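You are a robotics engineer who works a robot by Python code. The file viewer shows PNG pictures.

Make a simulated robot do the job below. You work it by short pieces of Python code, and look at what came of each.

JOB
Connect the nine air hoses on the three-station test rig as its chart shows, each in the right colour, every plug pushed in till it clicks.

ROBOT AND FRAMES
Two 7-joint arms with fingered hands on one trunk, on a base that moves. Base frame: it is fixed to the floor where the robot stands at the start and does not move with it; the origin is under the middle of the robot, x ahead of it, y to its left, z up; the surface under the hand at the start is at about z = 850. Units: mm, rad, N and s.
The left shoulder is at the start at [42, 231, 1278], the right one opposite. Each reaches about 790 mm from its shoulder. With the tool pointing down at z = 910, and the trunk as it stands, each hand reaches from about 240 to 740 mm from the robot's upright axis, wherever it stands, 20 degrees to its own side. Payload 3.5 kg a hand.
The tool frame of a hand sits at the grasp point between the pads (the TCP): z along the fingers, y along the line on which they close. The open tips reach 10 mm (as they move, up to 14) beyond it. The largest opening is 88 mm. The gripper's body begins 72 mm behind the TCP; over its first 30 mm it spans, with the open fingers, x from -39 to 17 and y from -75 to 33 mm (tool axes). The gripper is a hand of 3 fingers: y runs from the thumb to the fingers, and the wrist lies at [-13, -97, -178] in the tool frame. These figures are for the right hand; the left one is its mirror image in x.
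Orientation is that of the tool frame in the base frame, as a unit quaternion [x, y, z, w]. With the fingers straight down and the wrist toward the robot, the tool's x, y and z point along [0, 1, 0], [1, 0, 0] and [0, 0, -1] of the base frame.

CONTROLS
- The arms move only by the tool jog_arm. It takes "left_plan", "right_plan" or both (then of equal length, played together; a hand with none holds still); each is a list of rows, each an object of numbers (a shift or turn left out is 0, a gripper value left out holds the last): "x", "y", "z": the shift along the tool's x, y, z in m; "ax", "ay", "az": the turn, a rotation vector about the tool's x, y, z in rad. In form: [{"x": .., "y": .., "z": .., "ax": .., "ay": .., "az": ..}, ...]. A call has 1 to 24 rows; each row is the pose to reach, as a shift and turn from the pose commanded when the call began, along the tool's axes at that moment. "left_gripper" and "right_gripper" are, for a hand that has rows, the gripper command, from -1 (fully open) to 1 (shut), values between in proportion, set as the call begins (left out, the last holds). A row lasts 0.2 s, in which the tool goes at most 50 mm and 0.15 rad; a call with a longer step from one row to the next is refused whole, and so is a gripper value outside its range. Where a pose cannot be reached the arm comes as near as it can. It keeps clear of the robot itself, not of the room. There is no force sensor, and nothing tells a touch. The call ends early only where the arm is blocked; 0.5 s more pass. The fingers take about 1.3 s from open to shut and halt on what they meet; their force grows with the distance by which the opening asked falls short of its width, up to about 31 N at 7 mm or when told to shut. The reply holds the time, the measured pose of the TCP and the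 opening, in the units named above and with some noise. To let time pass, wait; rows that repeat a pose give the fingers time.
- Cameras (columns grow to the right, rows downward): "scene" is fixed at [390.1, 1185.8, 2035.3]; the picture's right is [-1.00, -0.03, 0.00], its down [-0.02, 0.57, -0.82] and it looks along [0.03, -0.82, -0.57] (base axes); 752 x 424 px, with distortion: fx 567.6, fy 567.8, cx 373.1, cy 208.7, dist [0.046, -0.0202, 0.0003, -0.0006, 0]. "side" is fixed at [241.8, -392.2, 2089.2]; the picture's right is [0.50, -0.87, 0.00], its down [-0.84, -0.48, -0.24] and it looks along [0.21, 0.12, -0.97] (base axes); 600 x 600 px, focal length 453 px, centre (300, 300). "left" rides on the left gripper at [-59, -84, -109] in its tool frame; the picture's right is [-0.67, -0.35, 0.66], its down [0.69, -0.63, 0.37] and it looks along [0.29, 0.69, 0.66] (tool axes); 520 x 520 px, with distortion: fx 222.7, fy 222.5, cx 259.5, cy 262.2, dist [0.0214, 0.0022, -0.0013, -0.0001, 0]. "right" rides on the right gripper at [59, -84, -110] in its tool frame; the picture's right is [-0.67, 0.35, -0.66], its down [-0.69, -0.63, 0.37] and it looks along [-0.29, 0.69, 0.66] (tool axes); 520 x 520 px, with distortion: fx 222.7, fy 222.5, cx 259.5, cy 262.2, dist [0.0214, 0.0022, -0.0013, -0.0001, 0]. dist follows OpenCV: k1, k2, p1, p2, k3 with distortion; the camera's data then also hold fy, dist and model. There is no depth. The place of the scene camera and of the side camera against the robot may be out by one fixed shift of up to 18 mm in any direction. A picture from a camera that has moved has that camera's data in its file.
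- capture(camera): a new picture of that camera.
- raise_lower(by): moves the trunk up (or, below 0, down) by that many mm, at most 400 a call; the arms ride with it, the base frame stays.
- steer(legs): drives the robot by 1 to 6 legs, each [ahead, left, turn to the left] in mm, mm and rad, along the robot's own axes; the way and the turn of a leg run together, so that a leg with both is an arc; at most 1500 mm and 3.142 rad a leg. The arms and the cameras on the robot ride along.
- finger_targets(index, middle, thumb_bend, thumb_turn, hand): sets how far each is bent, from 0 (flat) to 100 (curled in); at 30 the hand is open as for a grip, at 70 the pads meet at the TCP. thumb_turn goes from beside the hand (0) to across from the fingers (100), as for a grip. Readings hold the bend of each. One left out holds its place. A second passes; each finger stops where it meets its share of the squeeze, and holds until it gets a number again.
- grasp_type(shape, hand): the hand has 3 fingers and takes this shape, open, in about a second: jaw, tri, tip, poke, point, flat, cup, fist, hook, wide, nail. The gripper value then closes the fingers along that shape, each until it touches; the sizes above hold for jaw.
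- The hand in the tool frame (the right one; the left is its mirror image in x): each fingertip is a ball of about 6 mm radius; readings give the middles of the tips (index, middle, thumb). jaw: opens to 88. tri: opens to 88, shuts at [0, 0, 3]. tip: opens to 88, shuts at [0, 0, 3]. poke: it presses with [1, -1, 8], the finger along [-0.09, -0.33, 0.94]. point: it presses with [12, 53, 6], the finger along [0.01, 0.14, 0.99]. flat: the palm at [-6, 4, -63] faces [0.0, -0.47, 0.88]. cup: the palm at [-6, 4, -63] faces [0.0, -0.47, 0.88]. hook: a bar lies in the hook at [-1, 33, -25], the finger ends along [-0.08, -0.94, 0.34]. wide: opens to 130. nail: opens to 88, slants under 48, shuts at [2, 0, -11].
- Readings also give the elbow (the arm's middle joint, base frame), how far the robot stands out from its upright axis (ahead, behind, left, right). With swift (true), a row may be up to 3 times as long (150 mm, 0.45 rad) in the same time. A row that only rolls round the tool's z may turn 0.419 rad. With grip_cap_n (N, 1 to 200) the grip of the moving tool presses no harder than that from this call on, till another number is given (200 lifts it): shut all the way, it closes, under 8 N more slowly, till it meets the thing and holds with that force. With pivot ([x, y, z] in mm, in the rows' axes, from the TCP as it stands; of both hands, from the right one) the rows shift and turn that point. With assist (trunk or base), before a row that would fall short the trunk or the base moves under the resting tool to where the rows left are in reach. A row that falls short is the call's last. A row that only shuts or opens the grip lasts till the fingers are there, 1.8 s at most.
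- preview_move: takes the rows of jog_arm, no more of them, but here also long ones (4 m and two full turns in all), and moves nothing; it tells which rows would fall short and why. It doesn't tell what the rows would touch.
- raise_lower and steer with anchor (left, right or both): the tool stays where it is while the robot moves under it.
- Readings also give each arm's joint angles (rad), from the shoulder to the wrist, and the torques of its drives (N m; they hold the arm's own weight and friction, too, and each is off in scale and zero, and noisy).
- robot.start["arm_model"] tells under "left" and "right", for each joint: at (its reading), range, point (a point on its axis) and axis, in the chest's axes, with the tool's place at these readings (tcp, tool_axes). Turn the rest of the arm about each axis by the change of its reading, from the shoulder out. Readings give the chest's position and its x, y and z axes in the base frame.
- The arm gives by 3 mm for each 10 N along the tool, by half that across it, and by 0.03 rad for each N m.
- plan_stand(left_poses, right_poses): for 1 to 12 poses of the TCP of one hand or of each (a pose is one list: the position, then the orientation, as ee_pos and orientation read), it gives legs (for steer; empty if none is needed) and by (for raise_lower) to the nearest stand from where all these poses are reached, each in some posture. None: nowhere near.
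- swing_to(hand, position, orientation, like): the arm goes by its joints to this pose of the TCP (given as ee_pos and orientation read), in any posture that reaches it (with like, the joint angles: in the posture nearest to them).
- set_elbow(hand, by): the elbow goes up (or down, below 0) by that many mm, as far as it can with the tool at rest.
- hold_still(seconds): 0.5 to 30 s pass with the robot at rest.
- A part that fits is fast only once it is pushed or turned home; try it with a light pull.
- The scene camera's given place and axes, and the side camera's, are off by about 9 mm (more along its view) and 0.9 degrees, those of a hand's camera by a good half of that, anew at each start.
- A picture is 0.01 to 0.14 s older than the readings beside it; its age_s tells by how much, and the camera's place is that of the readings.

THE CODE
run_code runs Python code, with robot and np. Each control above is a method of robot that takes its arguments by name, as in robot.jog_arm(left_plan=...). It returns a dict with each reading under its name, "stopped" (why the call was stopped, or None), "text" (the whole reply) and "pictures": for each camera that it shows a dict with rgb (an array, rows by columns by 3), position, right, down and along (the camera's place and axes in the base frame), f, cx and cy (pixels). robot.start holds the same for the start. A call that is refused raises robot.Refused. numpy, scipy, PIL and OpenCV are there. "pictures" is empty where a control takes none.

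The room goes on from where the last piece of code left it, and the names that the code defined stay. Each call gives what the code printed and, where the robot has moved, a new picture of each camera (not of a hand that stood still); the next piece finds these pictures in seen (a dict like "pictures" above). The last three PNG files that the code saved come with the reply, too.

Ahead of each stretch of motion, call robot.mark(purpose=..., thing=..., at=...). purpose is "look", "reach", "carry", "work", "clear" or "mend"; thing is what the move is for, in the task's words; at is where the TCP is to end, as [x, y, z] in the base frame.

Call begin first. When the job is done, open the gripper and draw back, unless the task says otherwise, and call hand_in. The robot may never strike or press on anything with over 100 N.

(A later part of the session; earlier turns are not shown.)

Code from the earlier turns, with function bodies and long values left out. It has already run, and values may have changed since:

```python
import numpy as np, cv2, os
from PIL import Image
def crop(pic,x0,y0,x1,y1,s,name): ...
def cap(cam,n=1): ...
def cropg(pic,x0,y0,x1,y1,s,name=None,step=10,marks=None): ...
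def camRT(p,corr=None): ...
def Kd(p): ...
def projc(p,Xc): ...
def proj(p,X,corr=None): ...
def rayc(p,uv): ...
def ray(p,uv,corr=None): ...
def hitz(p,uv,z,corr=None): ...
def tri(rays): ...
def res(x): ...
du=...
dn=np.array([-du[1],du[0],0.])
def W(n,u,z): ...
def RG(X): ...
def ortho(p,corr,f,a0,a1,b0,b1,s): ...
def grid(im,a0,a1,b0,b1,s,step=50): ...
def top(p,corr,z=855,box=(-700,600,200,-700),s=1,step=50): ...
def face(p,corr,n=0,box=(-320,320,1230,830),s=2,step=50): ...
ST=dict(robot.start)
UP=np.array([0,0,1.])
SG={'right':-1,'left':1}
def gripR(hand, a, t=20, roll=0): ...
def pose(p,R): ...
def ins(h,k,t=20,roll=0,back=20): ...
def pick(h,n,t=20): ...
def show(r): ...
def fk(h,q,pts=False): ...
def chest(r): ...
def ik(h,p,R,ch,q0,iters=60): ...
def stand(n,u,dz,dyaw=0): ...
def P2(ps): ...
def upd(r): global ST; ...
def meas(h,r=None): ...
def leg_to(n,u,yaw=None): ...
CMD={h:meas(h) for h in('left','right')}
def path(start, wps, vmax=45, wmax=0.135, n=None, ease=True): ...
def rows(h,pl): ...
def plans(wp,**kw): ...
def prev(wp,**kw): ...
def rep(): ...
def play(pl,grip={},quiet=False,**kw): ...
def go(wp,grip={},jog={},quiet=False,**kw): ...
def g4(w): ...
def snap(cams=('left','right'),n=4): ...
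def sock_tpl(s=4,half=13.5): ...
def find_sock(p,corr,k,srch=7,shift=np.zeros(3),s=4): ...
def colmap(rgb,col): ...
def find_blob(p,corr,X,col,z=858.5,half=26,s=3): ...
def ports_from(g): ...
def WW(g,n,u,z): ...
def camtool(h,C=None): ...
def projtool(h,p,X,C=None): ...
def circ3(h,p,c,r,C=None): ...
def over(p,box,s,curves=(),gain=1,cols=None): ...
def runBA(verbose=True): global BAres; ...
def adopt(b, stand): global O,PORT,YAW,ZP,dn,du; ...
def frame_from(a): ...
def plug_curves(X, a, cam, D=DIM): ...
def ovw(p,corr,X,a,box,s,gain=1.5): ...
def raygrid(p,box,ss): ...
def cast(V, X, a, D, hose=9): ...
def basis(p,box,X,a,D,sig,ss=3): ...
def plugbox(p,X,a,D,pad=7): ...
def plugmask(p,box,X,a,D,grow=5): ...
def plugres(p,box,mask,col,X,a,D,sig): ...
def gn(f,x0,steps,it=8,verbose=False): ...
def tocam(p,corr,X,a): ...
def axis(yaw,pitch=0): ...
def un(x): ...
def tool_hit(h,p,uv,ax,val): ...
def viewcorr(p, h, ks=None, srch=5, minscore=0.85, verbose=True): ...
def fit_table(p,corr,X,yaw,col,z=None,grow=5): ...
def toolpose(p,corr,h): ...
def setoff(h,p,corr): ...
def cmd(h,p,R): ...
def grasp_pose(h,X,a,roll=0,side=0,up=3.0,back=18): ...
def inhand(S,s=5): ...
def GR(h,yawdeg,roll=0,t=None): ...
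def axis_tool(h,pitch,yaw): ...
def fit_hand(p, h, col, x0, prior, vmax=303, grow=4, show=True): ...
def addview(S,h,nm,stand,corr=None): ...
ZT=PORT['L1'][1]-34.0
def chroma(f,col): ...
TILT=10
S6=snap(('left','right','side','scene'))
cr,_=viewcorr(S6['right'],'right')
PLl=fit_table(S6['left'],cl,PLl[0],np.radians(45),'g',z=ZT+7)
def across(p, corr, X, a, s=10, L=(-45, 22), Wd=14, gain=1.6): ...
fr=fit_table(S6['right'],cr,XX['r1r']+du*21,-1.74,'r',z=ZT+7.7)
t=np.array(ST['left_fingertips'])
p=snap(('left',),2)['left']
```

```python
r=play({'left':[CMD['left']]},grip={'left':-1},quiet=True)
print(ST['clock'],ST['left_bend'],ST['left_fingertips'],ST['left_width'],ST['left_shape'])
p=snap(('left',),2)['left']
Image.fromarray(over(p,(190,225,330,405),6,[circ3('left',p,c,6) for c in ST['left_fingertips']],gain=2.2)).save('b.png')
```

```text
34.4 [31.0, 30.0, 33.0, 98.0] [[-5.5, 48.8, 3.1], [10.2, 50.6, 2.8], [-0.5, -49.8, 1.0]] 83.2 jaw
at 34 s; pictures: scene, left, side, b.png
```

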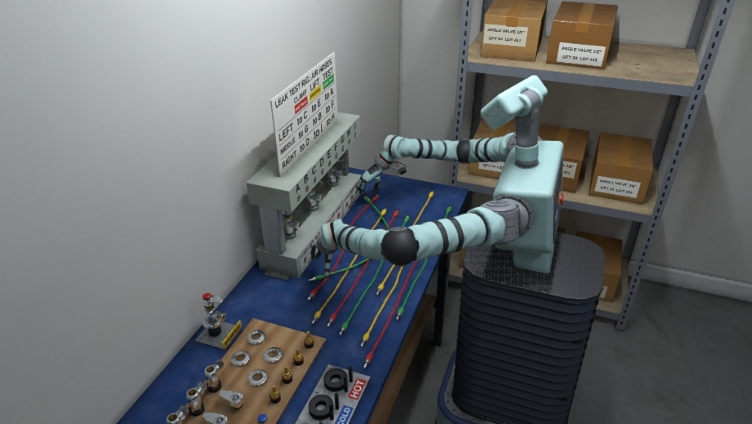

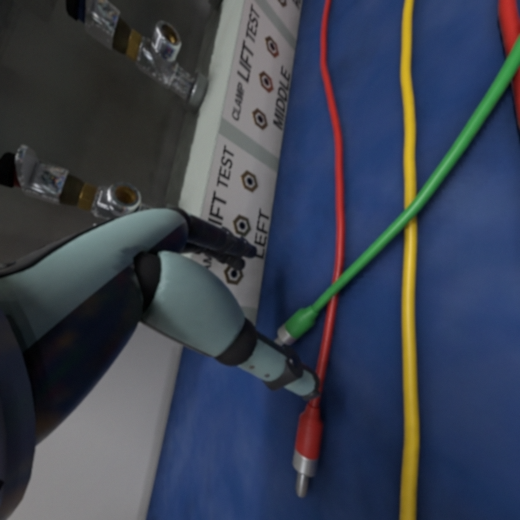

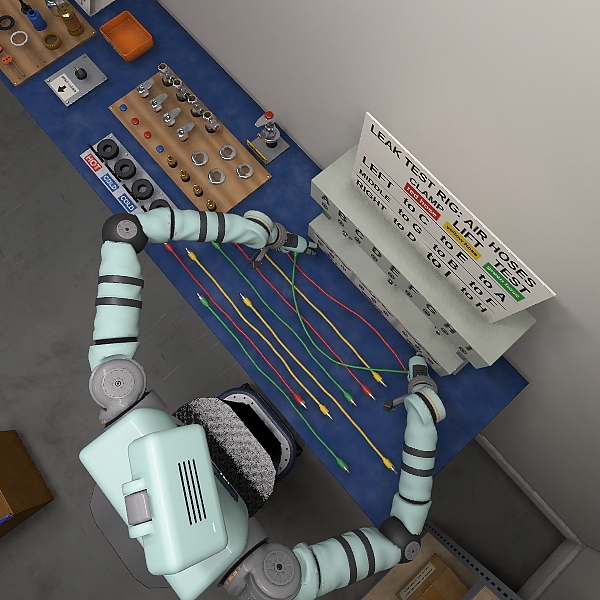

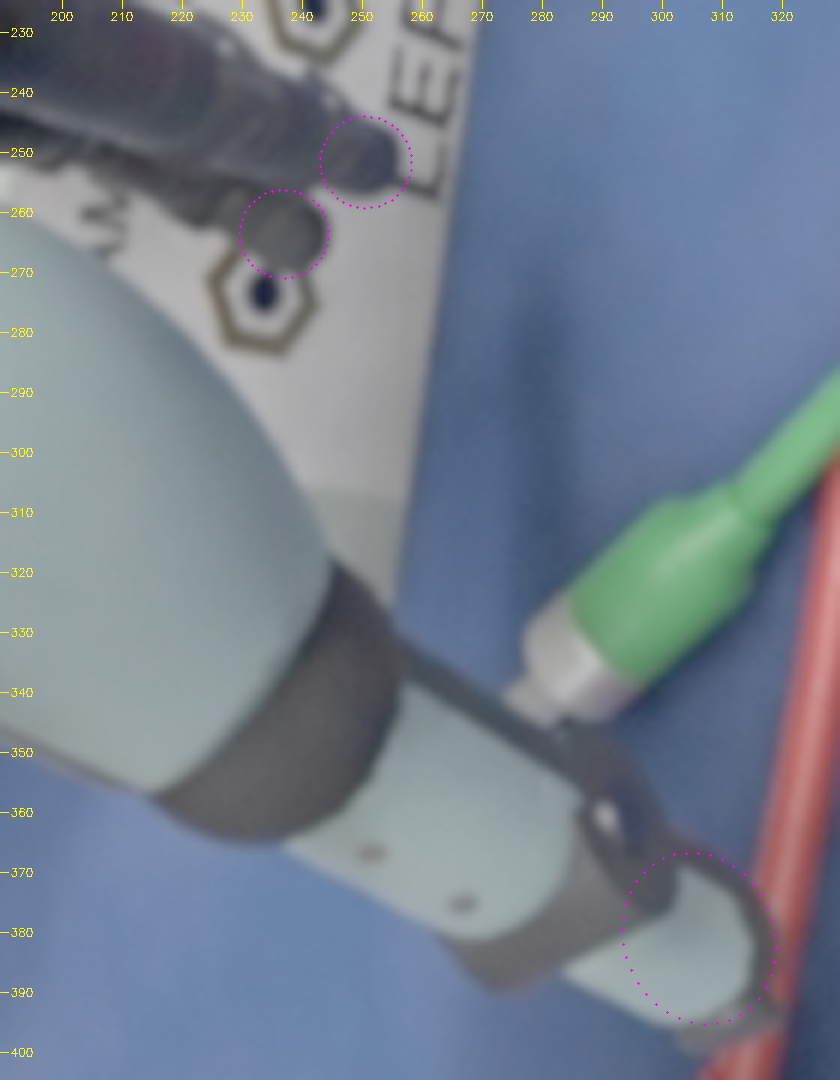

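```python
DIM=dict(r=7.5,Lc=9.0,Lb=27.2,rp=3.25,Lp=15,r1=5.0,r2=3.7,Ls=36,Lh=30.0)
def cast(V,X,a,D,hose=9):
    segs=[(0,D['Lp']-1,D['rp'],D['rp'],2),(D['Lp']-1,D['Lp'],D['rp'],D['rp']-1,2),(-D['Lc'],0,D['r'],D['r'],2),(-D['Lb'],-D['Lc'],D['r'],D['r'],1),(-D['Lh'],-D['Lb'],D['r1'],D['r'],1),(-D['Ls'],-D['Lh'],D['r2'],D['r1'],1),(-D['Ls']-hose,-D['Ls'],3,3,1)]
    o=-X; os_=o@a; op=o-os_*a; vs=V@a; vp=V-vs[...,None]*a; A0=1-vs*vs; B0=vp@op; C0=op@op
    T=np.full(vs.shape,np.inf); cl=np.zeros(vs.shape,np.int8); K=np.zeros(vs.shape); cap_=np.zeros(vs.shape)
    for s0,s1,r0,r1,c in segs:
        k=(r1-r0)/(s1-s0); q=r0+k*(os_-s0); A=A0-(k*vs)**2; A=np.where(np.abs(A)<1e-9,1e-9,A); B=B0-q*k*vs; C=C0-q*q; d=B*B-A*C
        t=(-B-np.sqrt(np.maximum(d,0)))/A; s=os_+t*vs; m=(d>0)&(s>=s0)&(s<=s1)&(t<T)&(t>0)
        T[m]=t[m]; cl[m]=c; K[m]=k; cap_[m]=0
        for s,r,sg in((s0,r0,-1),(s1,r1,1)):
            if (os_-s)*sg<=0: continue
            t=(s-os_)/vs; m=(C0+2*t*B0+t*t*A0<r*r)&(t<T-1e-6)&(t>0); T[m]=t[m]; cl[m]=c; cap_[m]=sg
    Tf=np.where(cl>0,T,0); N=op+Tf[...,None]*vp; N/=np.linalg.norm(N,axis=-1,keepdims=True)+1e-9
    N=N-K[...,None]*a; N/=np.linalg.norm(N,axis=-1,keepdims=True)+1e-9; N=np.where(cap_[...,None]!=0,cap_[...,None]*a,N)
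    return cl,N,os_+Tf*vs
def plug_curves(X,a,cam,D=None):
    D=D or DIM
    a=a/np.linalg.norm(a); w=cam-X; wp=w-(w@a)*a; d=np.linalg.norm(wp); e1=wp/d; e2=np.cross(a,e1)
    def ring(s,r,full=False):
        t=np.linspace(-1,1,19)*(np.pi if full else np.arccos(r/d)); return X+s*a+r*(np.outer(np.cos(t),e1)+np.outer(np.sin(t),e2))
    def side(s0,s1,r0,r1,sg,n=12):
        t=np.linspace(0,1,n); s=s0+(s1-s0)*t; r=r0+(r1-r0)*t; c=r/d
        return X+np.outer(s,a)+np.outer(r*c,e1)+np.outer(sg*r*np.sqrt(1-c*c),e2)
    C=[ring(0,D['r']),ring(-D['Lc'],D['r']),ring(-D['Lb'],D['r'],True),ring(D['Lp']-.5,D['rp']-.2),ring(-D['Ls'],D['r2'])]
    for sg in(1,-1): C+=[side(-D['Lb'],0,D['r'],D['r'],sg),side(0,D['Lp']-1,D['rp'],D['rp'],sg,7),side(-D['Ls'],-D['Lh'],D['r2'],D['r1'],sg,4)]
    return np.vstack(C)
def cmap(f,col):
    # colourfulness, little affected by shading
    c=chroma(f,col); I=f.mean(-1); return 100*c/(I+25)
def plugres(p,box,mask,col,X,a,D,sig):
    I=cmap(p['rgbf'][box[1]:box[3],box[0]:box[2]],col); L=basis(p,box,X,a,D,sig)
    A=np.c_[L[mask],np.ones(mask.sum())]; c=np.linalg.lstsq(A,I[mask],rcond=None)[0]
    return (A@c-I[mask])/max(np.percentile(I[mask],90),10),c
def thumbmask(p,h,box,extra=1.0):
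    t=np.array(p['st'][h+'_fingertips'][2],float); t[0]=0; t[2]=2.2
    m=np.zeros((box[3]-box[1],box[2]-box[0]),np.uint8); mid=np.array([-SG[h]*1.0,t[1]*0.85-11,-14]); base=np.array([-SG[h]*2.0,t[1]*0.55-18,-40])
    for (A,ra),(B,rb) in(((t,6.3),(mid,8)),((mid,8),(base,9.5))):
        for w in np.linspace(0,1,8):
            c=circ3(h,p,A+(B-A)*w,ra+(rb-ra)*w+extra)-np.array(box[:2]); cv2.fillConvexPoly(m,np.round(c*8).astype(np.int32),1,shift=3)
    return m>0
def othermask(p,box,col):
    f=p['rgbf'][box[1]:box[3],box[0]:box[2]]; m=np.zeros(f.shape[:2],bool)
    for c in 'rgy':
        if c!=col: m|=(colmap(f,c)>0.13)
    return cv2.dilate(m.astype(np.uint8),np.ones((5,5),np.uint8))>0
def fit_table(p,corr,X,yaw,col,z=None,grow=5,pitch=0,verbose=True):
    z=ZT+7.5 if z is None else z
    x0=np.r_[RG(X)[:2],yaw]
    un=lambda x:tocam(p,corr,W(x[0],x[1],z),axis(x[2],pitch))
    for rep_ in range(3):
        Xc,ac=un(x0); box=plugbox(p,Xc,ac,DIM,grow+3); mask=plugmask(p,box,Xc,ac,DIM,grow+(2 if rep_==0 else 0))&~othermask(p,box,col)
        if p.get('cam') in SG: mask&=~thumbmask(p,p['cam'],box)
        x0,r,sd=gn(lambda x:plugres(p,box,mask,col,*un(x),DIM,2.5 if rep_==0 else 1.6)[0]/0.05,x0,np.array([.3,.3,.015]),8)
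    Xc,ac=un(x0); c=projc(p,Xc-12*ac).round().astype(int); c=np.clip(c-40,0,np.array(p['rgb'].shape[1::-1])-80)
    cs,_=cv2.findContours(mask.astype(np.uint8),cv2.RETR_LIST,cv2.CHAIN_APPROX_NONE); cs=np.vstack([k[:,0] for k in cs])[::2]+np.array(box[:2])
    im=over(p,(c[0],c[1],c[0]+80,c[1]+80),7,[projc(p,plug_curves(Xc,ac,np.zeros(3),DIM)),cs],1.8,[(0,255,255),(90,90,90)])
    if verbose: print('plug',x0[:2],'yaw deg',np.degrees(x0[2]).round(1),'rms',np.sqrt(np.mean(r*r)).round(2))
    return W(x0[0],x0[1],z),axis(x0[2],pitch),im
S6l=snap(('left',))['left']; cl,_=viewcorr(S6l,'left'); setoff('left',S6l,cl)
PLl=fit_table(S6l,cl,PLl[0],np.radians(45),'g'); PLr=fit_table(S6['right'],cr,W(-32,226,0),np.radians(-45),'g')
fr=fit_table(S6['right'],cr,fr[0],-1.74,'r')
Image.fromarray(np.hstack([PLl[2],PLr[2],fr[2]])).save('a.png')
```

```text
left sock {'L2': 0.88, 'L3': 0.95, 'M1': 0.95, 'M2': 0.94, 'M3': 0.94} shift [-0.47 -0.29  0.95] [ 0.76 -0.46  0.45] res 0.4
left actual [ -68.2  -241.72  901.36] off [ 0.85  1.76 -1.46] [ 1.35  0.17 -5.12]
plug [ -49.01 -264.22] yaw deg 43.0 rms 1.17
plug [-31.04 224.13] yaw deg -41.6 rms 1.59
plug [-71.06 255.52] yaw deg -99.4 rms 1.19
at 34 s; pictures: a.png
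```

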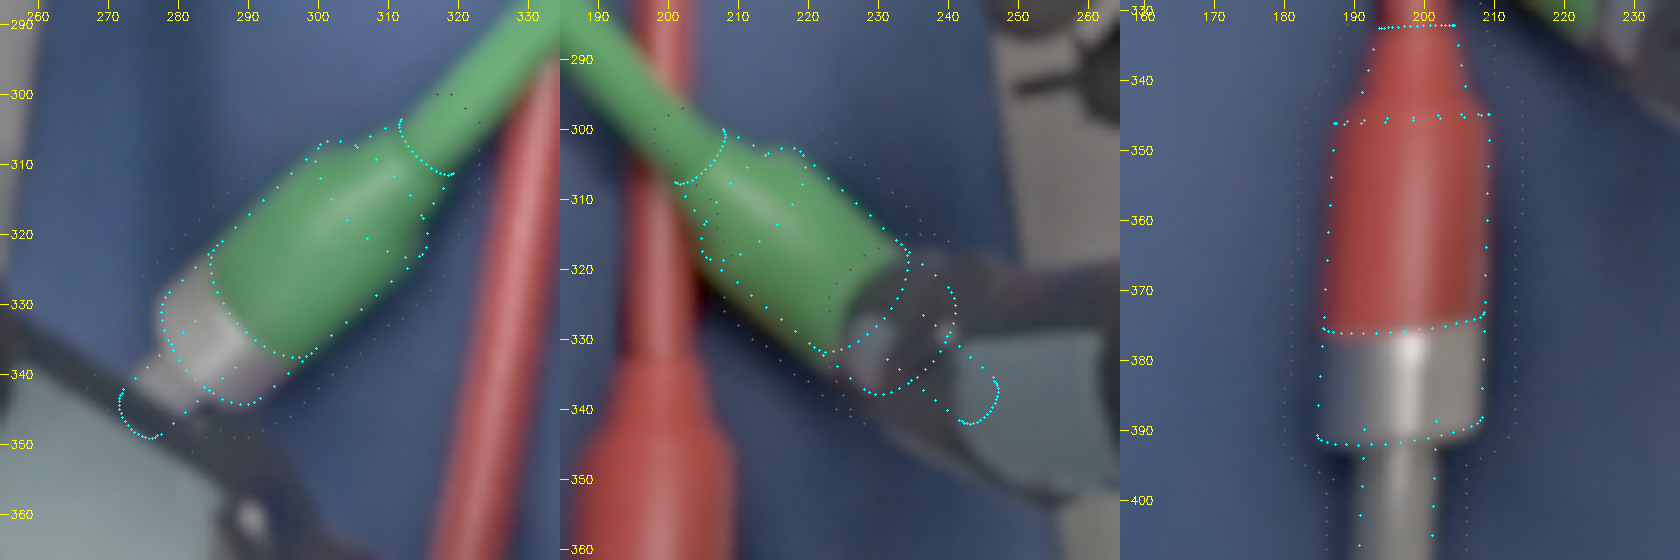

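```python
PLr=(W(-32.3,224.3,ZT+7.5),axis(np.radians(-43.5)))
gl=grasp_pose('left',PLl[0],PLl[1],0,0.5,1.2); gr=grasp_pose('right',PLr[0],PLr[1],0,1.2,1.2)
print(RG(gl[0]),RG(gr[0]))
robot.mark(purpose='mend',thing='green hose (grip both plugs anew)',at=[float(v) for v in gr[0]])
wp={'left':[cmd('left',gl[0]+UP*20,gl[1]),cmd('left',*gl)],'right':[cmd('right',gr[0]+UP*20,gr[1]),cmd('right',*gr)]}
r=go(wp,grip={'left':g4(22),'right':g4(21.5)},vmax=7)
print(ST['left_fingertips'],ST['right_fingertips'])
S7=snap()
cl,_=viewcorr(S7['left'],'left'); cr,_=viewcorr(S7['right'],'right')
setoff('left',S7['left'],cl); setoff('right',S7['right'],cr)
def fit_hand(p,h,col,x0,prior,grow=4,verbose=True,sc=8):
    Rt,tt=camtool(h); un=lambda x:((x[:3]-tt)@Rt,axis_tool(h,x[3],x[4])@Rt)
    x0=np.array(x0,float)
    for k in range(3):
        Xc,ac=un(x0); box=plugbox(p,Xc,ac,DIM,grow+3); mask=plugmask(p,box,Xc,ac,DIM,grow+(2 if k==0 else 0))&~thumbmask(p,h,box)&~othermask(p,box,col)
        x0,r,sd=gn(lambda x:np.r_[plugres(p,box,mask,col,*un(x),DIM,2.5 if k==0 else 1.6)[0]/0.15,prior(x)],x0,np.array([.3,.3,.3,.015,.015]),8)
    Xc,ac=un(x0); a=axis_tool(h,x0[3],x0[4])
    cs,_=cv2.findContours(mask.astype(np.uint8),cv2.RETR_LIST,cv2.CHAIN_APPROX_NONE); cs=np.vstack([k[:,0] for k in cs])[::2]+np.array(box[:2])
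    cs=[projc(p,plug_curves(Xc,ac,np.zeros(3),DIM)),cs]+[circ3(h,p,c,6) for c in p['st'][h+'_fingertips']]
    im=over(p,(212,258,302,345),sc,cs,1.8,[(0,255,255),(110,110,110)]+[(255,0,255)]*3)
    if verbose: print(h,'shoulder',x0[:3],'pitch,yaw',np.degrees(x0[3:]),'+-',np.degrees(sd[3:]),'at s=-18',x0[:3]-18*a,'rms',np.sqrt(np.mean(r*r)).round(2))
    return x0,im
def x_nom(h,up=1.2): a=axis_tool(h,np.radians(TILT),0); return np.r_[a*18+[0,0,up],np.radians(TILT),0]
ims=[]
for h,c in(('left',cl),('right',cr)):
    p_,R_=toolpose(S7[h],c,h)
    pr=lambda x:[((p_+R_@(x[:3]-10*axis_tool(h,x[3],x[4])))[2]-ZT-7.7)/0.1,(R_@axis_tool(h,x[3],x[4]))[2]/0.03,x[4]/0.08]
    x,im=fit_hand(S7[h],h,'g',x_nom(h),pr); ims.append(im)
Image.fromarray(np.hstack(ims)).save('a.png')
```

```text
[ -61.84 -251.58  861.02] [-44.53 211.04 861.02]
left nuz [ -62.3 -251.9  860.8] err [ 0.4  1.4 -1.7] rot(mrad) [-4. -6.  4.] w 20.6 q [1.415, 1.236, -1.618, 1.511, 1.866, -0.52, -0.234] elbow [-382. -419. 1165.]
right nuz [-45.3 210.4 860.1] err [-0.5  0.6 -1.4] rot(mrad) [-7. -4. -4.] w 21.4 q [0.916, 0.702, -0.6, 1.478, 1.309, -1.304, 0.159] elbow [-367.  422. 1001.]
clock 36.4 chest [-640.3   39.7 1148.4]
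[[-5.3, 16.0, 3.7], [9.1, 17.4, 3.7], [-0.3, -17.5, 3.3]] [[4.7, 15.4, 3.5], [-10.1, 17.0, 3.5], [0.6, -16.7, 2.1]]
left sock {'L2': 0.95, 'L3': 0.96, 'M1': 0.95, 'M2': 0.94} shift [-0.84 -0.84  0.02] [ 1.43  0.39 -0.55] res 0.2
right sock {'M1': 0.93, 'M2': 0.94, 'M3': 0.95, 'R1': 0.96} shift [-0.91  0.21 -0.11] [ 1.75 -0.69 -0.01] res 0.1
left actual [ -62.15 -252.13  861.13] off [ 0.54  1.21 -1.35] [-0.61 -3.44  1.6 ]
right actual [-44.65 210.64 860.66] off [ 0.22  0.82 -0.8 ] [-4.46  0.66 -2.81]
left shoulder [17.56 -1.35  4.09] pitch,yaw [ 9.42 -1.8 ] +- [1.14 0.97] at s=-18 [-0.19 -0.78  1.14] rms 0.6
right shoulder [-16.44  -1.62   3.86] pitch,yaw [12.01  2.72] +- [1.45 1.38] at s=-18 [ 1.15 -2.48  0.12] rms 0.64
at 37 s; pictures: scene, right, left, side, a.png
```

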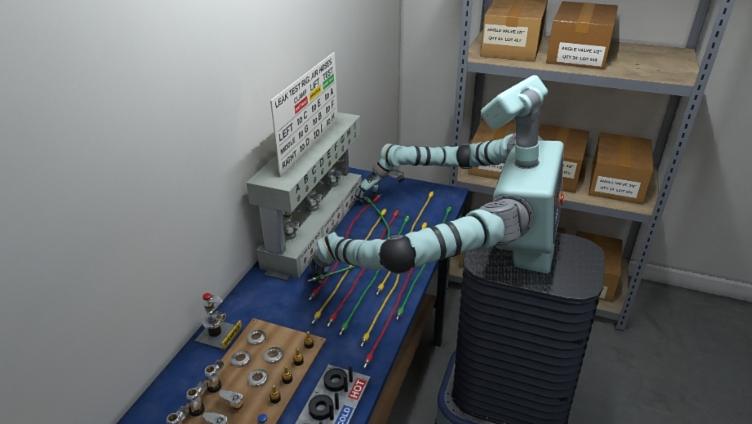

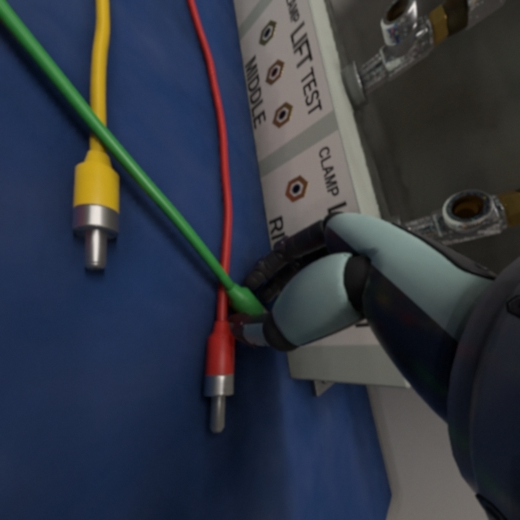

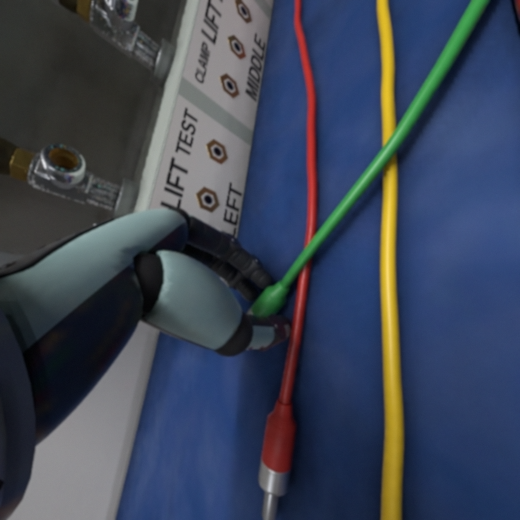

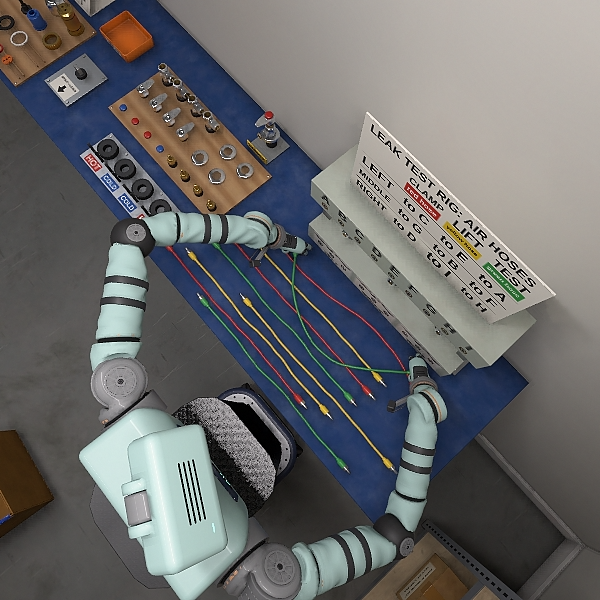

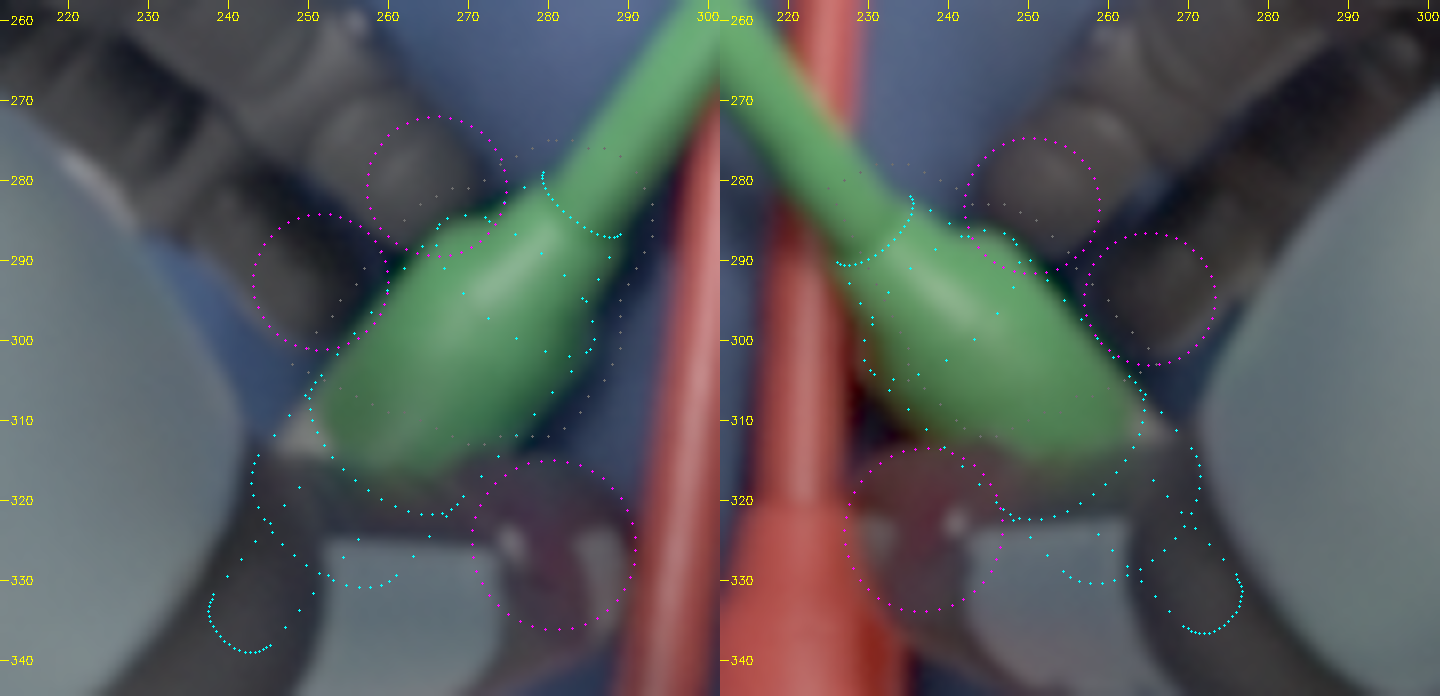

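```python
robot.mark(purpose='mend',thing='green hose (grip both plugs anew)',at=[float(v) for v in gr[0]])
r=play({h:[CMD[h]] for h in SG},grip={h:g4(6) for h in SG},grip_cap_n=14,quiet=True)
def held(S,col,x0=None,hs=('left','right'),name='a.png'):
    ims=[];out={}
    for h in hs:
        t=np.array(S[h]['st'][h+'_fingertips']); yc=((t[0,1]*0.65+t[1,1]*0.35)+t[2,1])/2
        pr=lambda x:[(x[1]-18*np.sin(x[4])-yc)/0.2,x[4]/0.04]
        print(h,'w',S[h]['st'][h+'_width'],t.tolist())
        out[h],im=fit_hand(S[h],h,col,x_nom(h) if x0 is None else x0[h],pr); ims.append(im)
    Image.fromarray(np.hstack(ims)).save(name); return out
S8=snap(n=2); H8=held(S8,'g')
robot.mark(purpose='carry',thing='green hose',at=[float(v) for v in gr[0]+UP*30])
r=go({'left':[(CMD['left'][0]+UP*30+du*6-dn*8,CMD['left'][1])],'right':[(CMD['right'][0]+UP*30-du*6-dn*14,CMD['right'][1])]},vmax=10)
S9=snap(n=2); H9=held(S9,'g',H8,name='b.png')
```

```text
left w 11.0 [[-5.3, 10.8, 3.4], [10.1, 11.1, 2.8], [0.4, -10.7, 1.8]]
left shoulder [18.68 -0.89  4.62] pitch,yaw [ 6.29 -3.17] +- [1.37 1.18] at s=-18 [0.82 0.11 2.65] rms 0.62
right w 11.4 [[4.0, 13.0, 3.2], [-10.5, 11.9, 2.7], [0.3, -8.9, 2.4]]
right shoulder [-15.74   1.58   3.1 ] pitch,yaw [15.97 -0.97] +- [1.38 1.37] at s=-18 [ 1.57  1.88 -1.85] rms 0.7
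left nuz [ -70.7 -246.6  891.8] err [ 0.   0.7 -0.7] rot(mrad) [-4. -6.  4.] w 12.6 q [1.497, 1.293, -1.648, 1.6, 1.85, -0.557, -0.148] elbow [-387. -425. 1189.]
right nuz [-57.9 205.1 890.5] err [ 0.9  1.3 -1. ] rot(mrad) [-7. -4. -4.] w 10.6 q [0.937, 0.747, -0.597, 1.585, 1.353, -1.389, 0.265] elbow [-369.  432. 1013.]
clock 39.9 chest [-639.5   39.9 1147.8]
left w 12.6 [[-5.3, 10.8, 3.4], [10.1, 11.1, 2.8], [0.4, -10.7, 1.8]]
left shoulder [19.49 -0.26  6.18] pitch,yaw [ 8.97 -1.52] +- [1.33 1.15] at s=-18 [1.72 0.22 3.37] rms 0.58
right w 10.6 [[5.1, 11.3, 3.0], [-10.5, 11.9, 2.7], [-0.3, -10.4, 2.9]]
right shoulder [-16.83  -0.02   1.23] pitch,yaw [10.5  -2.57] +- [1.52 1.37] at s=-18 [ 0.85  0.78 -2.05] rms 0.65
at 40 s; pictures: scene, right, left, side, a.png, b.png
```

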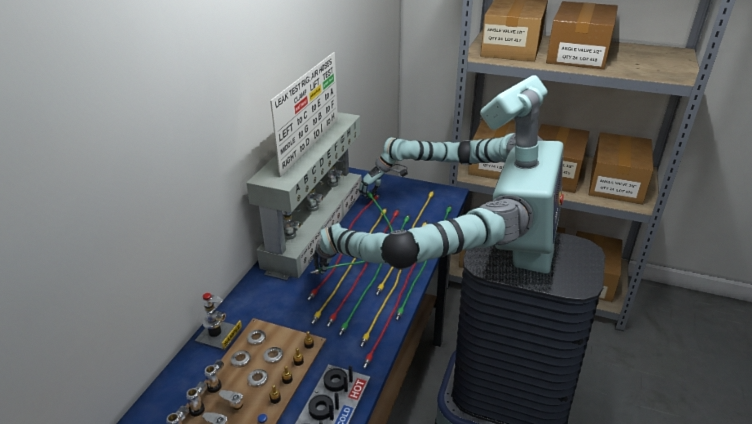

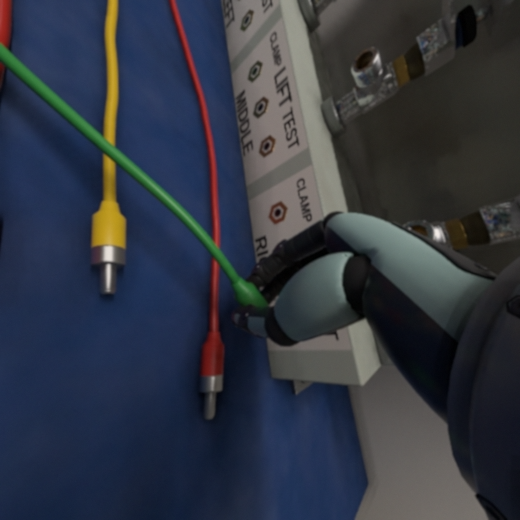

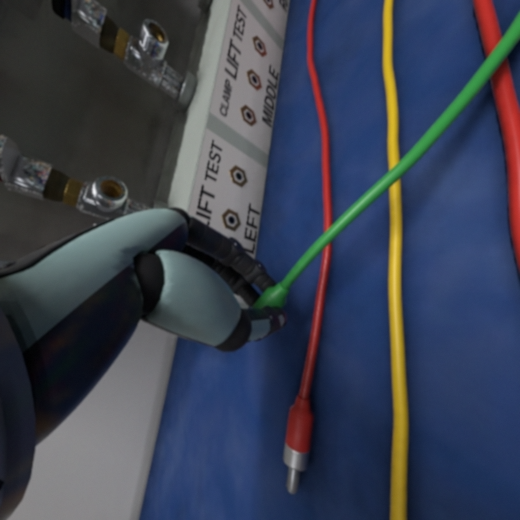

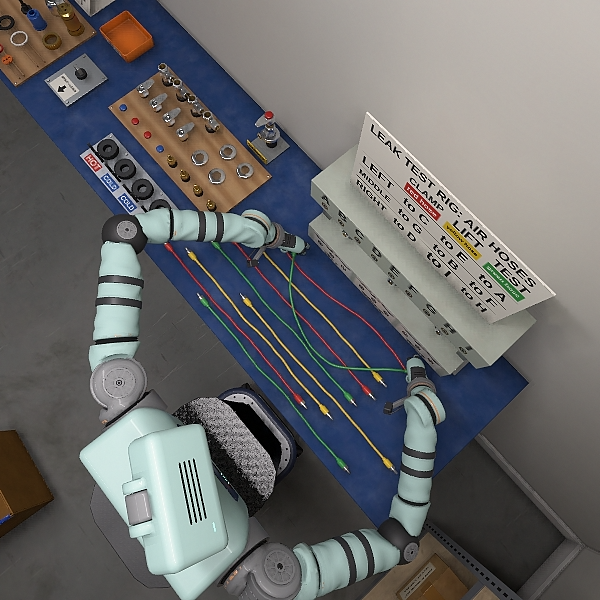

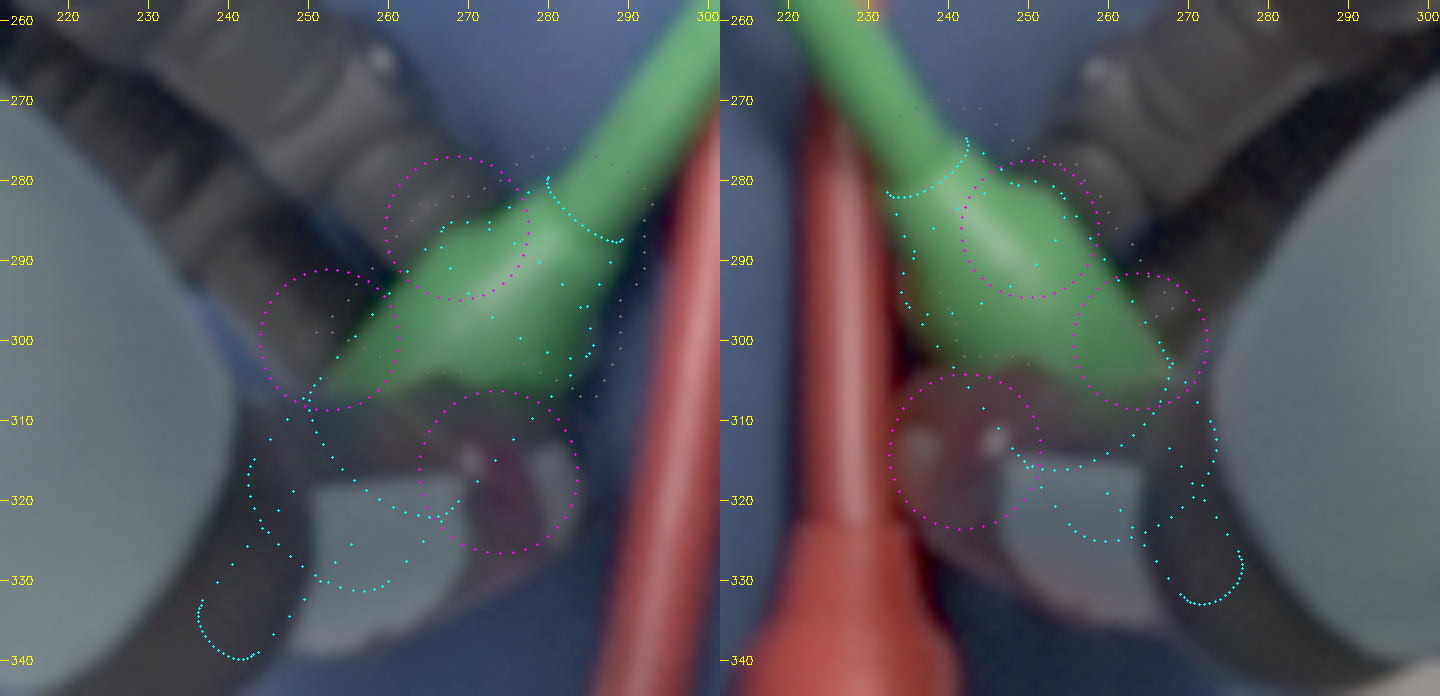

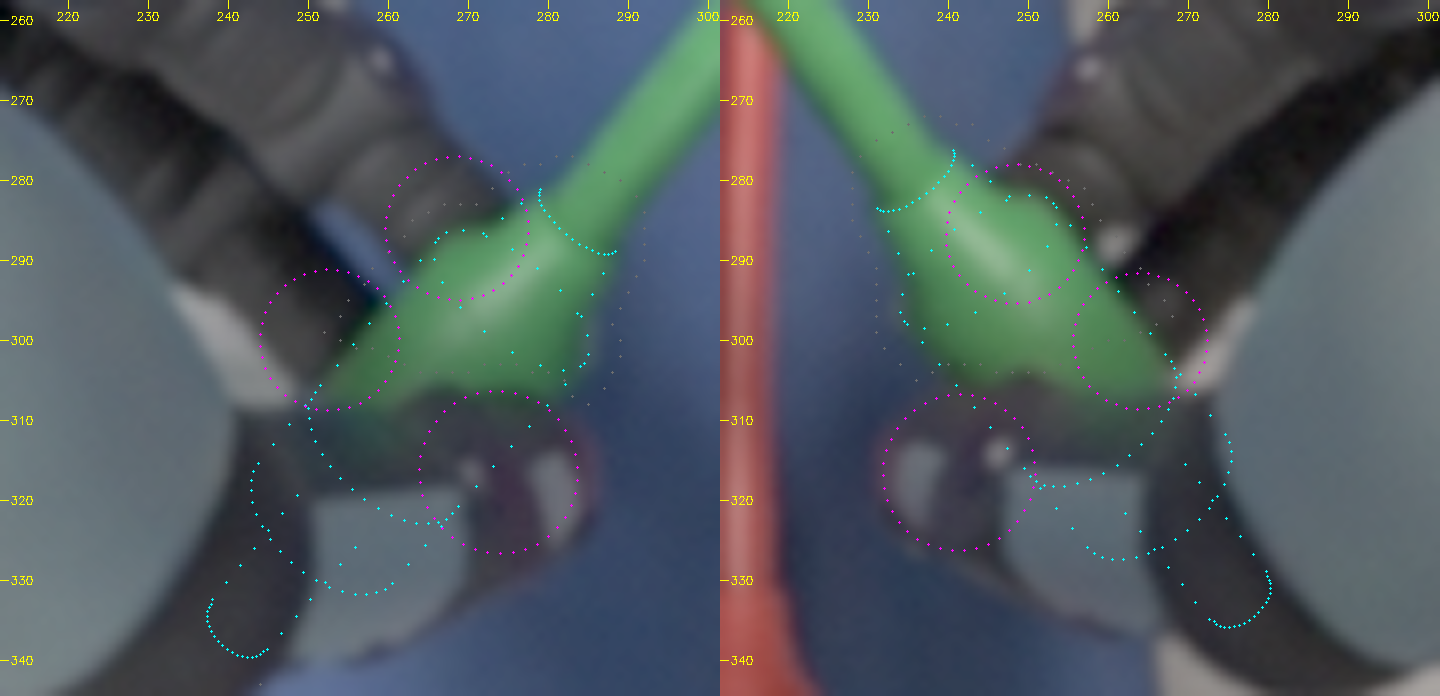

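```python
r=upd(robot.hold_still(seconds=2))
S10=snap(n=2); H10=held(S10,'g',H9,name='b.png')
def dif(A,B,h): 
    d=(cmap(B[h]['rgbf'],'g')-cmap(A[h]['rgbf'],'g'))[240:330,212:302]; return cv2.resize(np.clip(128+d*6,0,255).astype(np.uint8),None,fx=6,fy=6,interpolation=0)
Image.fromarray(np.hstack([dif(S9,S10,h) for h in('left','right')])).save('a.png')
```

```text
left w 12.6 [[-5.3, 10.8, 3.4], [10.1, 11.1, 2.8], [0.4, -10.7, 1.8]]
left shoulder [19.7  -0.49  5.7 ] pitch,yaw [ 6.94 -2.91] +- [1.29 1.01] at s=-18 [1.86 0.42 3.53] rms 0.58
right w 10.6 [[5.1, 11.3, 3.0], [-10.5, 11.9, 2.7], [-0.3, -10.4, 2.9]]
right shoulder [-16.86  -0.47   0.84] pitch,yaw [ 9.54 -3.67] +- [1.58 1.48] at s=-18 [ 0.85  0.69 -2.14] rms 0.65
at 42 s; pictures: scene, side, b.png, a.png
```

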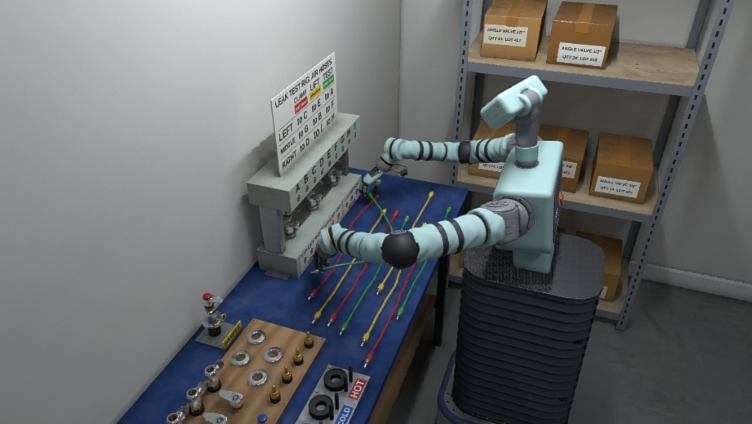

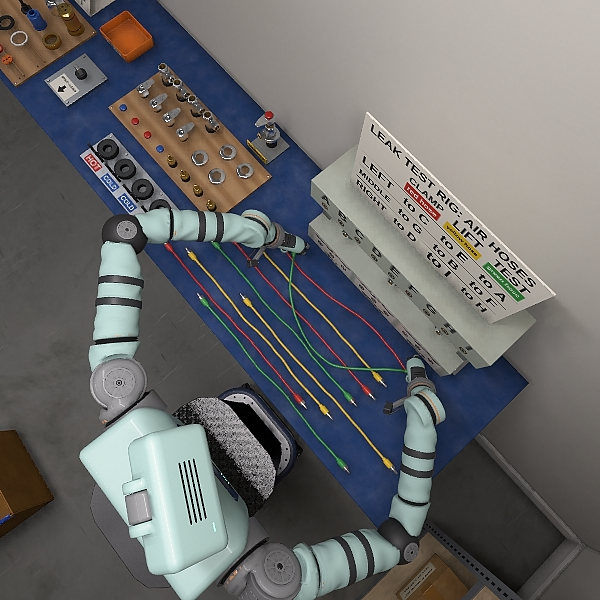

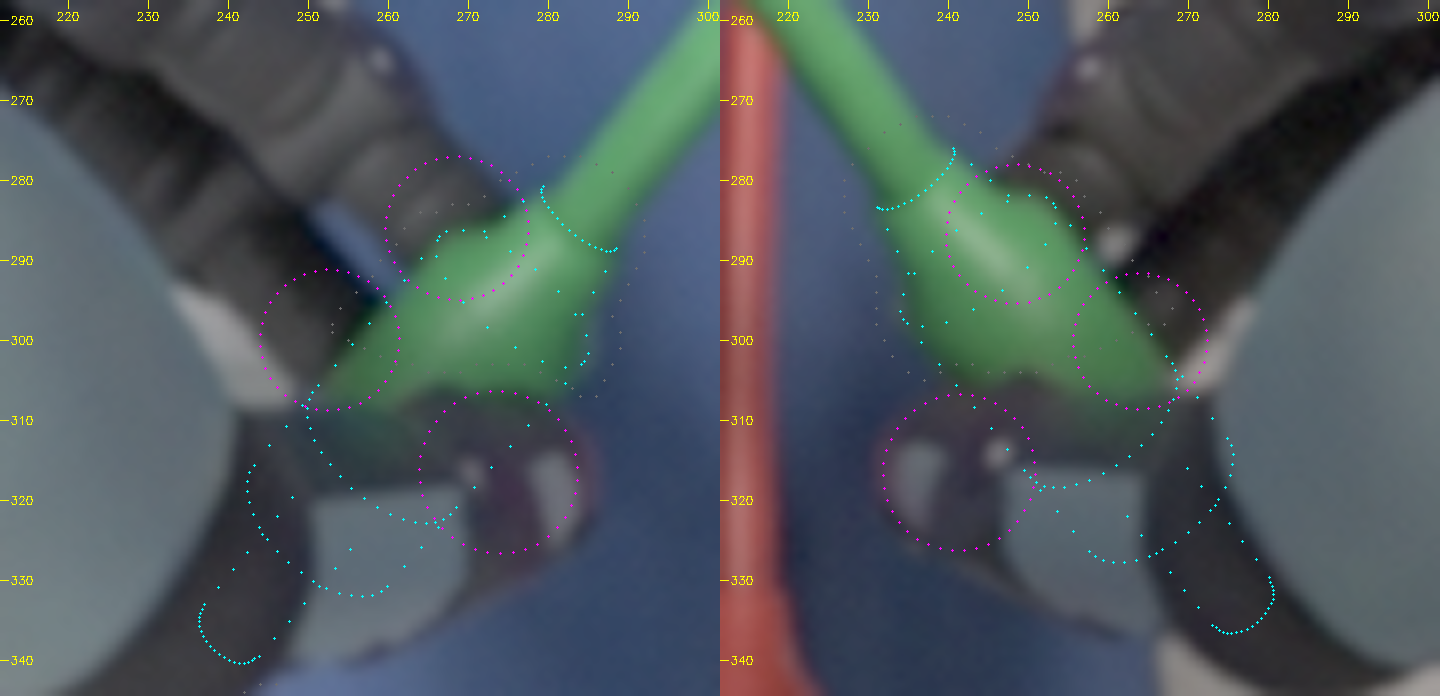

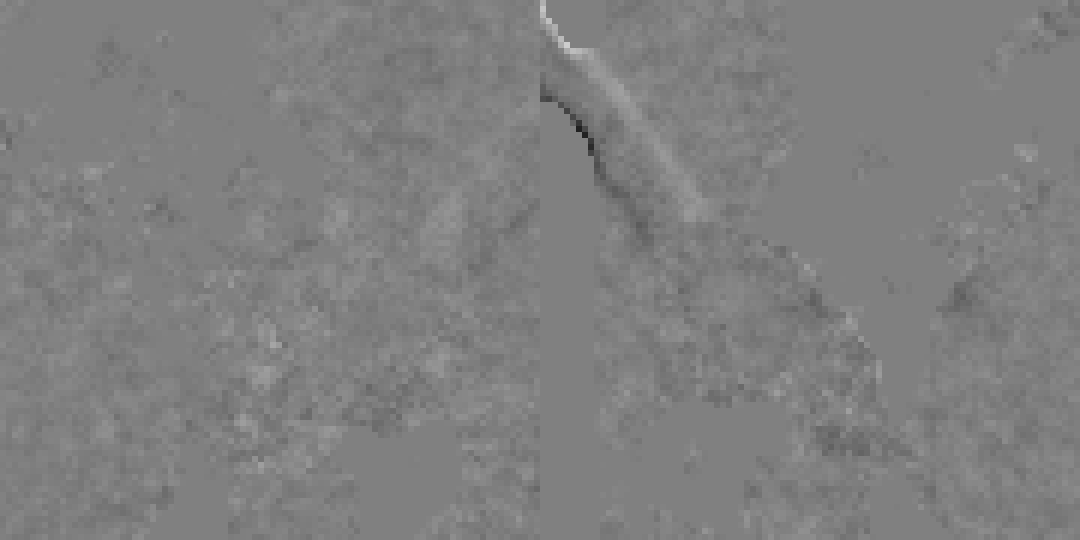

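```python
robot.mark(purpose='carry',thing='green hose to port F',at=[float(v) for v in W(-48,55,1123)])
wp={'left':[(W(-100,-160,1010),GR('left',32,4))],'right':[(W(-100,135,1010),GR('right',-24,4))]}
r=go(wp,vmax=30,wmax=0.1)
S11=snap(n=3); H11=held(S11,'g',H10,name='b.png')
```

```text
left nuz [-101.  -160.7 1007.9] err [-1.  -0.7 -2.1] rot(mrad) [-3. -2. -4.] w 12.1 q [1.707, 1.349, -1.564, 1.812, 1.997, -0.731, -0.11] elbow [-399. -423. 1232.]
right nuz [ -98.5  134.4 1010.1] err [ 1.5 -0.6  0.1] rot(mrad) [-1. -4.  1.] w 10.5 q [1.131, 0.768, -0.56, 1.723, 1.716, -1.564, 0.204] elbow [-336.  423. 1060.]
clock 44.3 chest [-639.8   39.9 1148. ]
left w 12.1 [[-3.8, 10.8, 2.8], [10.1, 11.1, 2.8], [0.4, -10.7, 1.8]]
left shoulder [20.07 -1.47  2.07] pitch,yaw [-5.19 -6.43] +- [1.03 0.92] at s=-18 [2.25 0.55 3.69] rms 0.77
right w 10.5 [[6.2, 11.0, 3.2], [-10.5, 11.9, 2.7], [-0.4, -9.6, 1.9]]
right shoulder [-17.54   0.41  -4.62] pitch,yaw [-4.7  -2.62] +- [0.97 0.81] at s=-18 [ 0.38  1.23 -3.15] rms 0.84
at 46 s; pictures: scene, right, left, side, b.png
```

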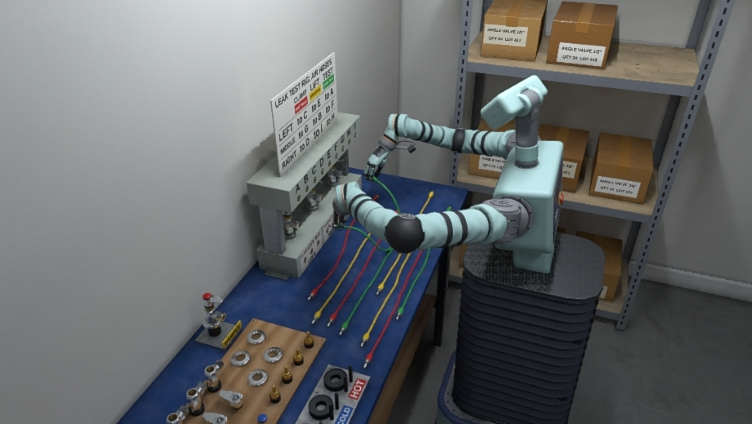

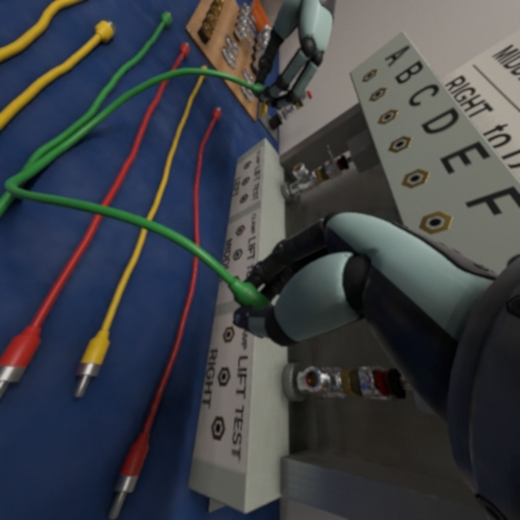

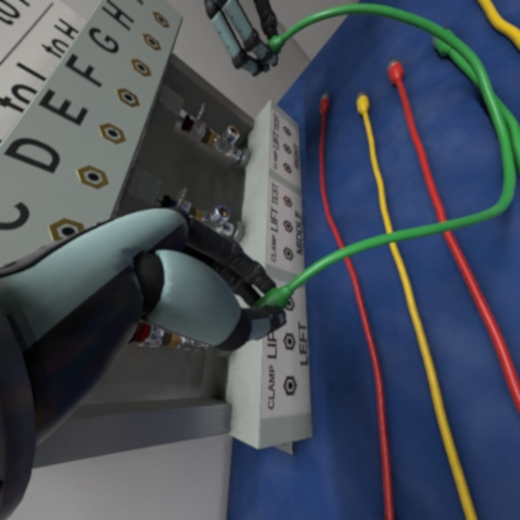

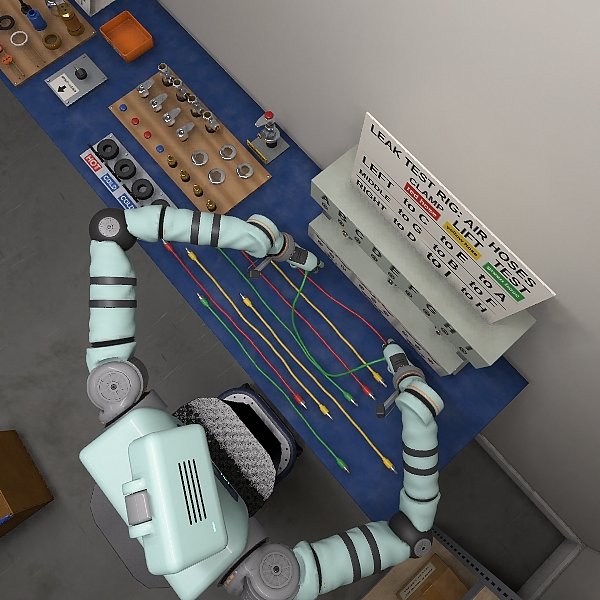

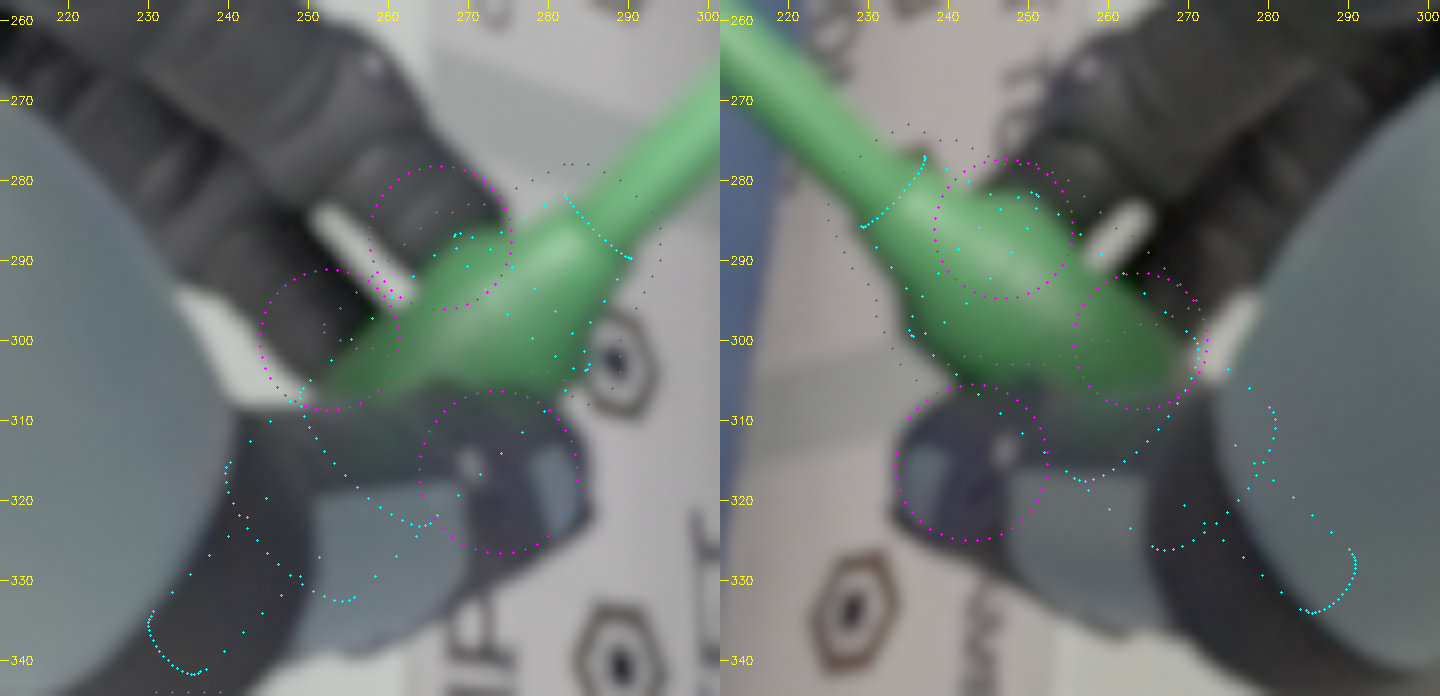

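```python
S12=snap(('left','right','side','scene'),n=3); H12=held(S12,'g',H11,name='b.png')
cl,_=viewcorr(S12['left'],'left'); cr,_=viewcorr(S12['right'],'right')
a=over(S12['left'],(200,0,310,100),7,gain=1.6); b_=over(S12['right'],(225,40,335,140),7,gain=1.6)
Image.fromarray(np.hstack([a,b_])).save('a.png')
Image.fromarray(np.hstack([dif(S11,S12,h) for h in('left','right')])).save('c.png')
```

```text
left w 12.1 [[-3.8, 10.8, 2.8], [10.1, 11.1, 2.8], [0.4, -10.7, 1.8]]
left shoulder [10.87  0.27  1.29] pitch,yaw [-35.3    0.56] +- [5.79 2.25] at s=-18 [-3.82  0.09 11.7 ] rms 0.39
right w 10.5 [[6.2, 11.0, 3.2], [-10.5, 11.9, 2.7], [-0.4, -9.6, 1.9]]
right shoulder [-16.99  -0.99  -5.59] pitch,yaw [-7.94 -6.76] +- [1.04 0.88] at s=-18 [ 0.71  1.13 -3.13] rms 0.85
left sock {'D': 0.96, 'E': 0.96, 'F': 0.96, 'G': 0.96, 'H': 0.96, 'I': 0.96, 'L1': 0.94, 'L2': 0.94, 'L3': 0.94, 'M1': 0.95, 'M2': 0.95, 'M3': 0.96, 'R1': 0.95, 'R2': 0.96, 'R3': 0.95} shift [-0.39 -0.54 -0.32] [ 0.71 -0.62  1.29] res 1.1
right sock {'A': 0.96, 'B': 0.95, 'C': 0.96, 'D': 0.96, 'E': 0.96, 'F': 0.93, 'L1': 0.95, 'L2': 0.95, 'L3': 0.96, 'M1': 0.95, 'M2': 0.94, 'R1': 0.89, 'R2': 0.93, 'R3': 0.94} shift [ 0.03 -0.51 -0.04] [1.25 1.01 1.71] res 2.0
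at 48 s; pictures: b.png, a.png, c.png
```

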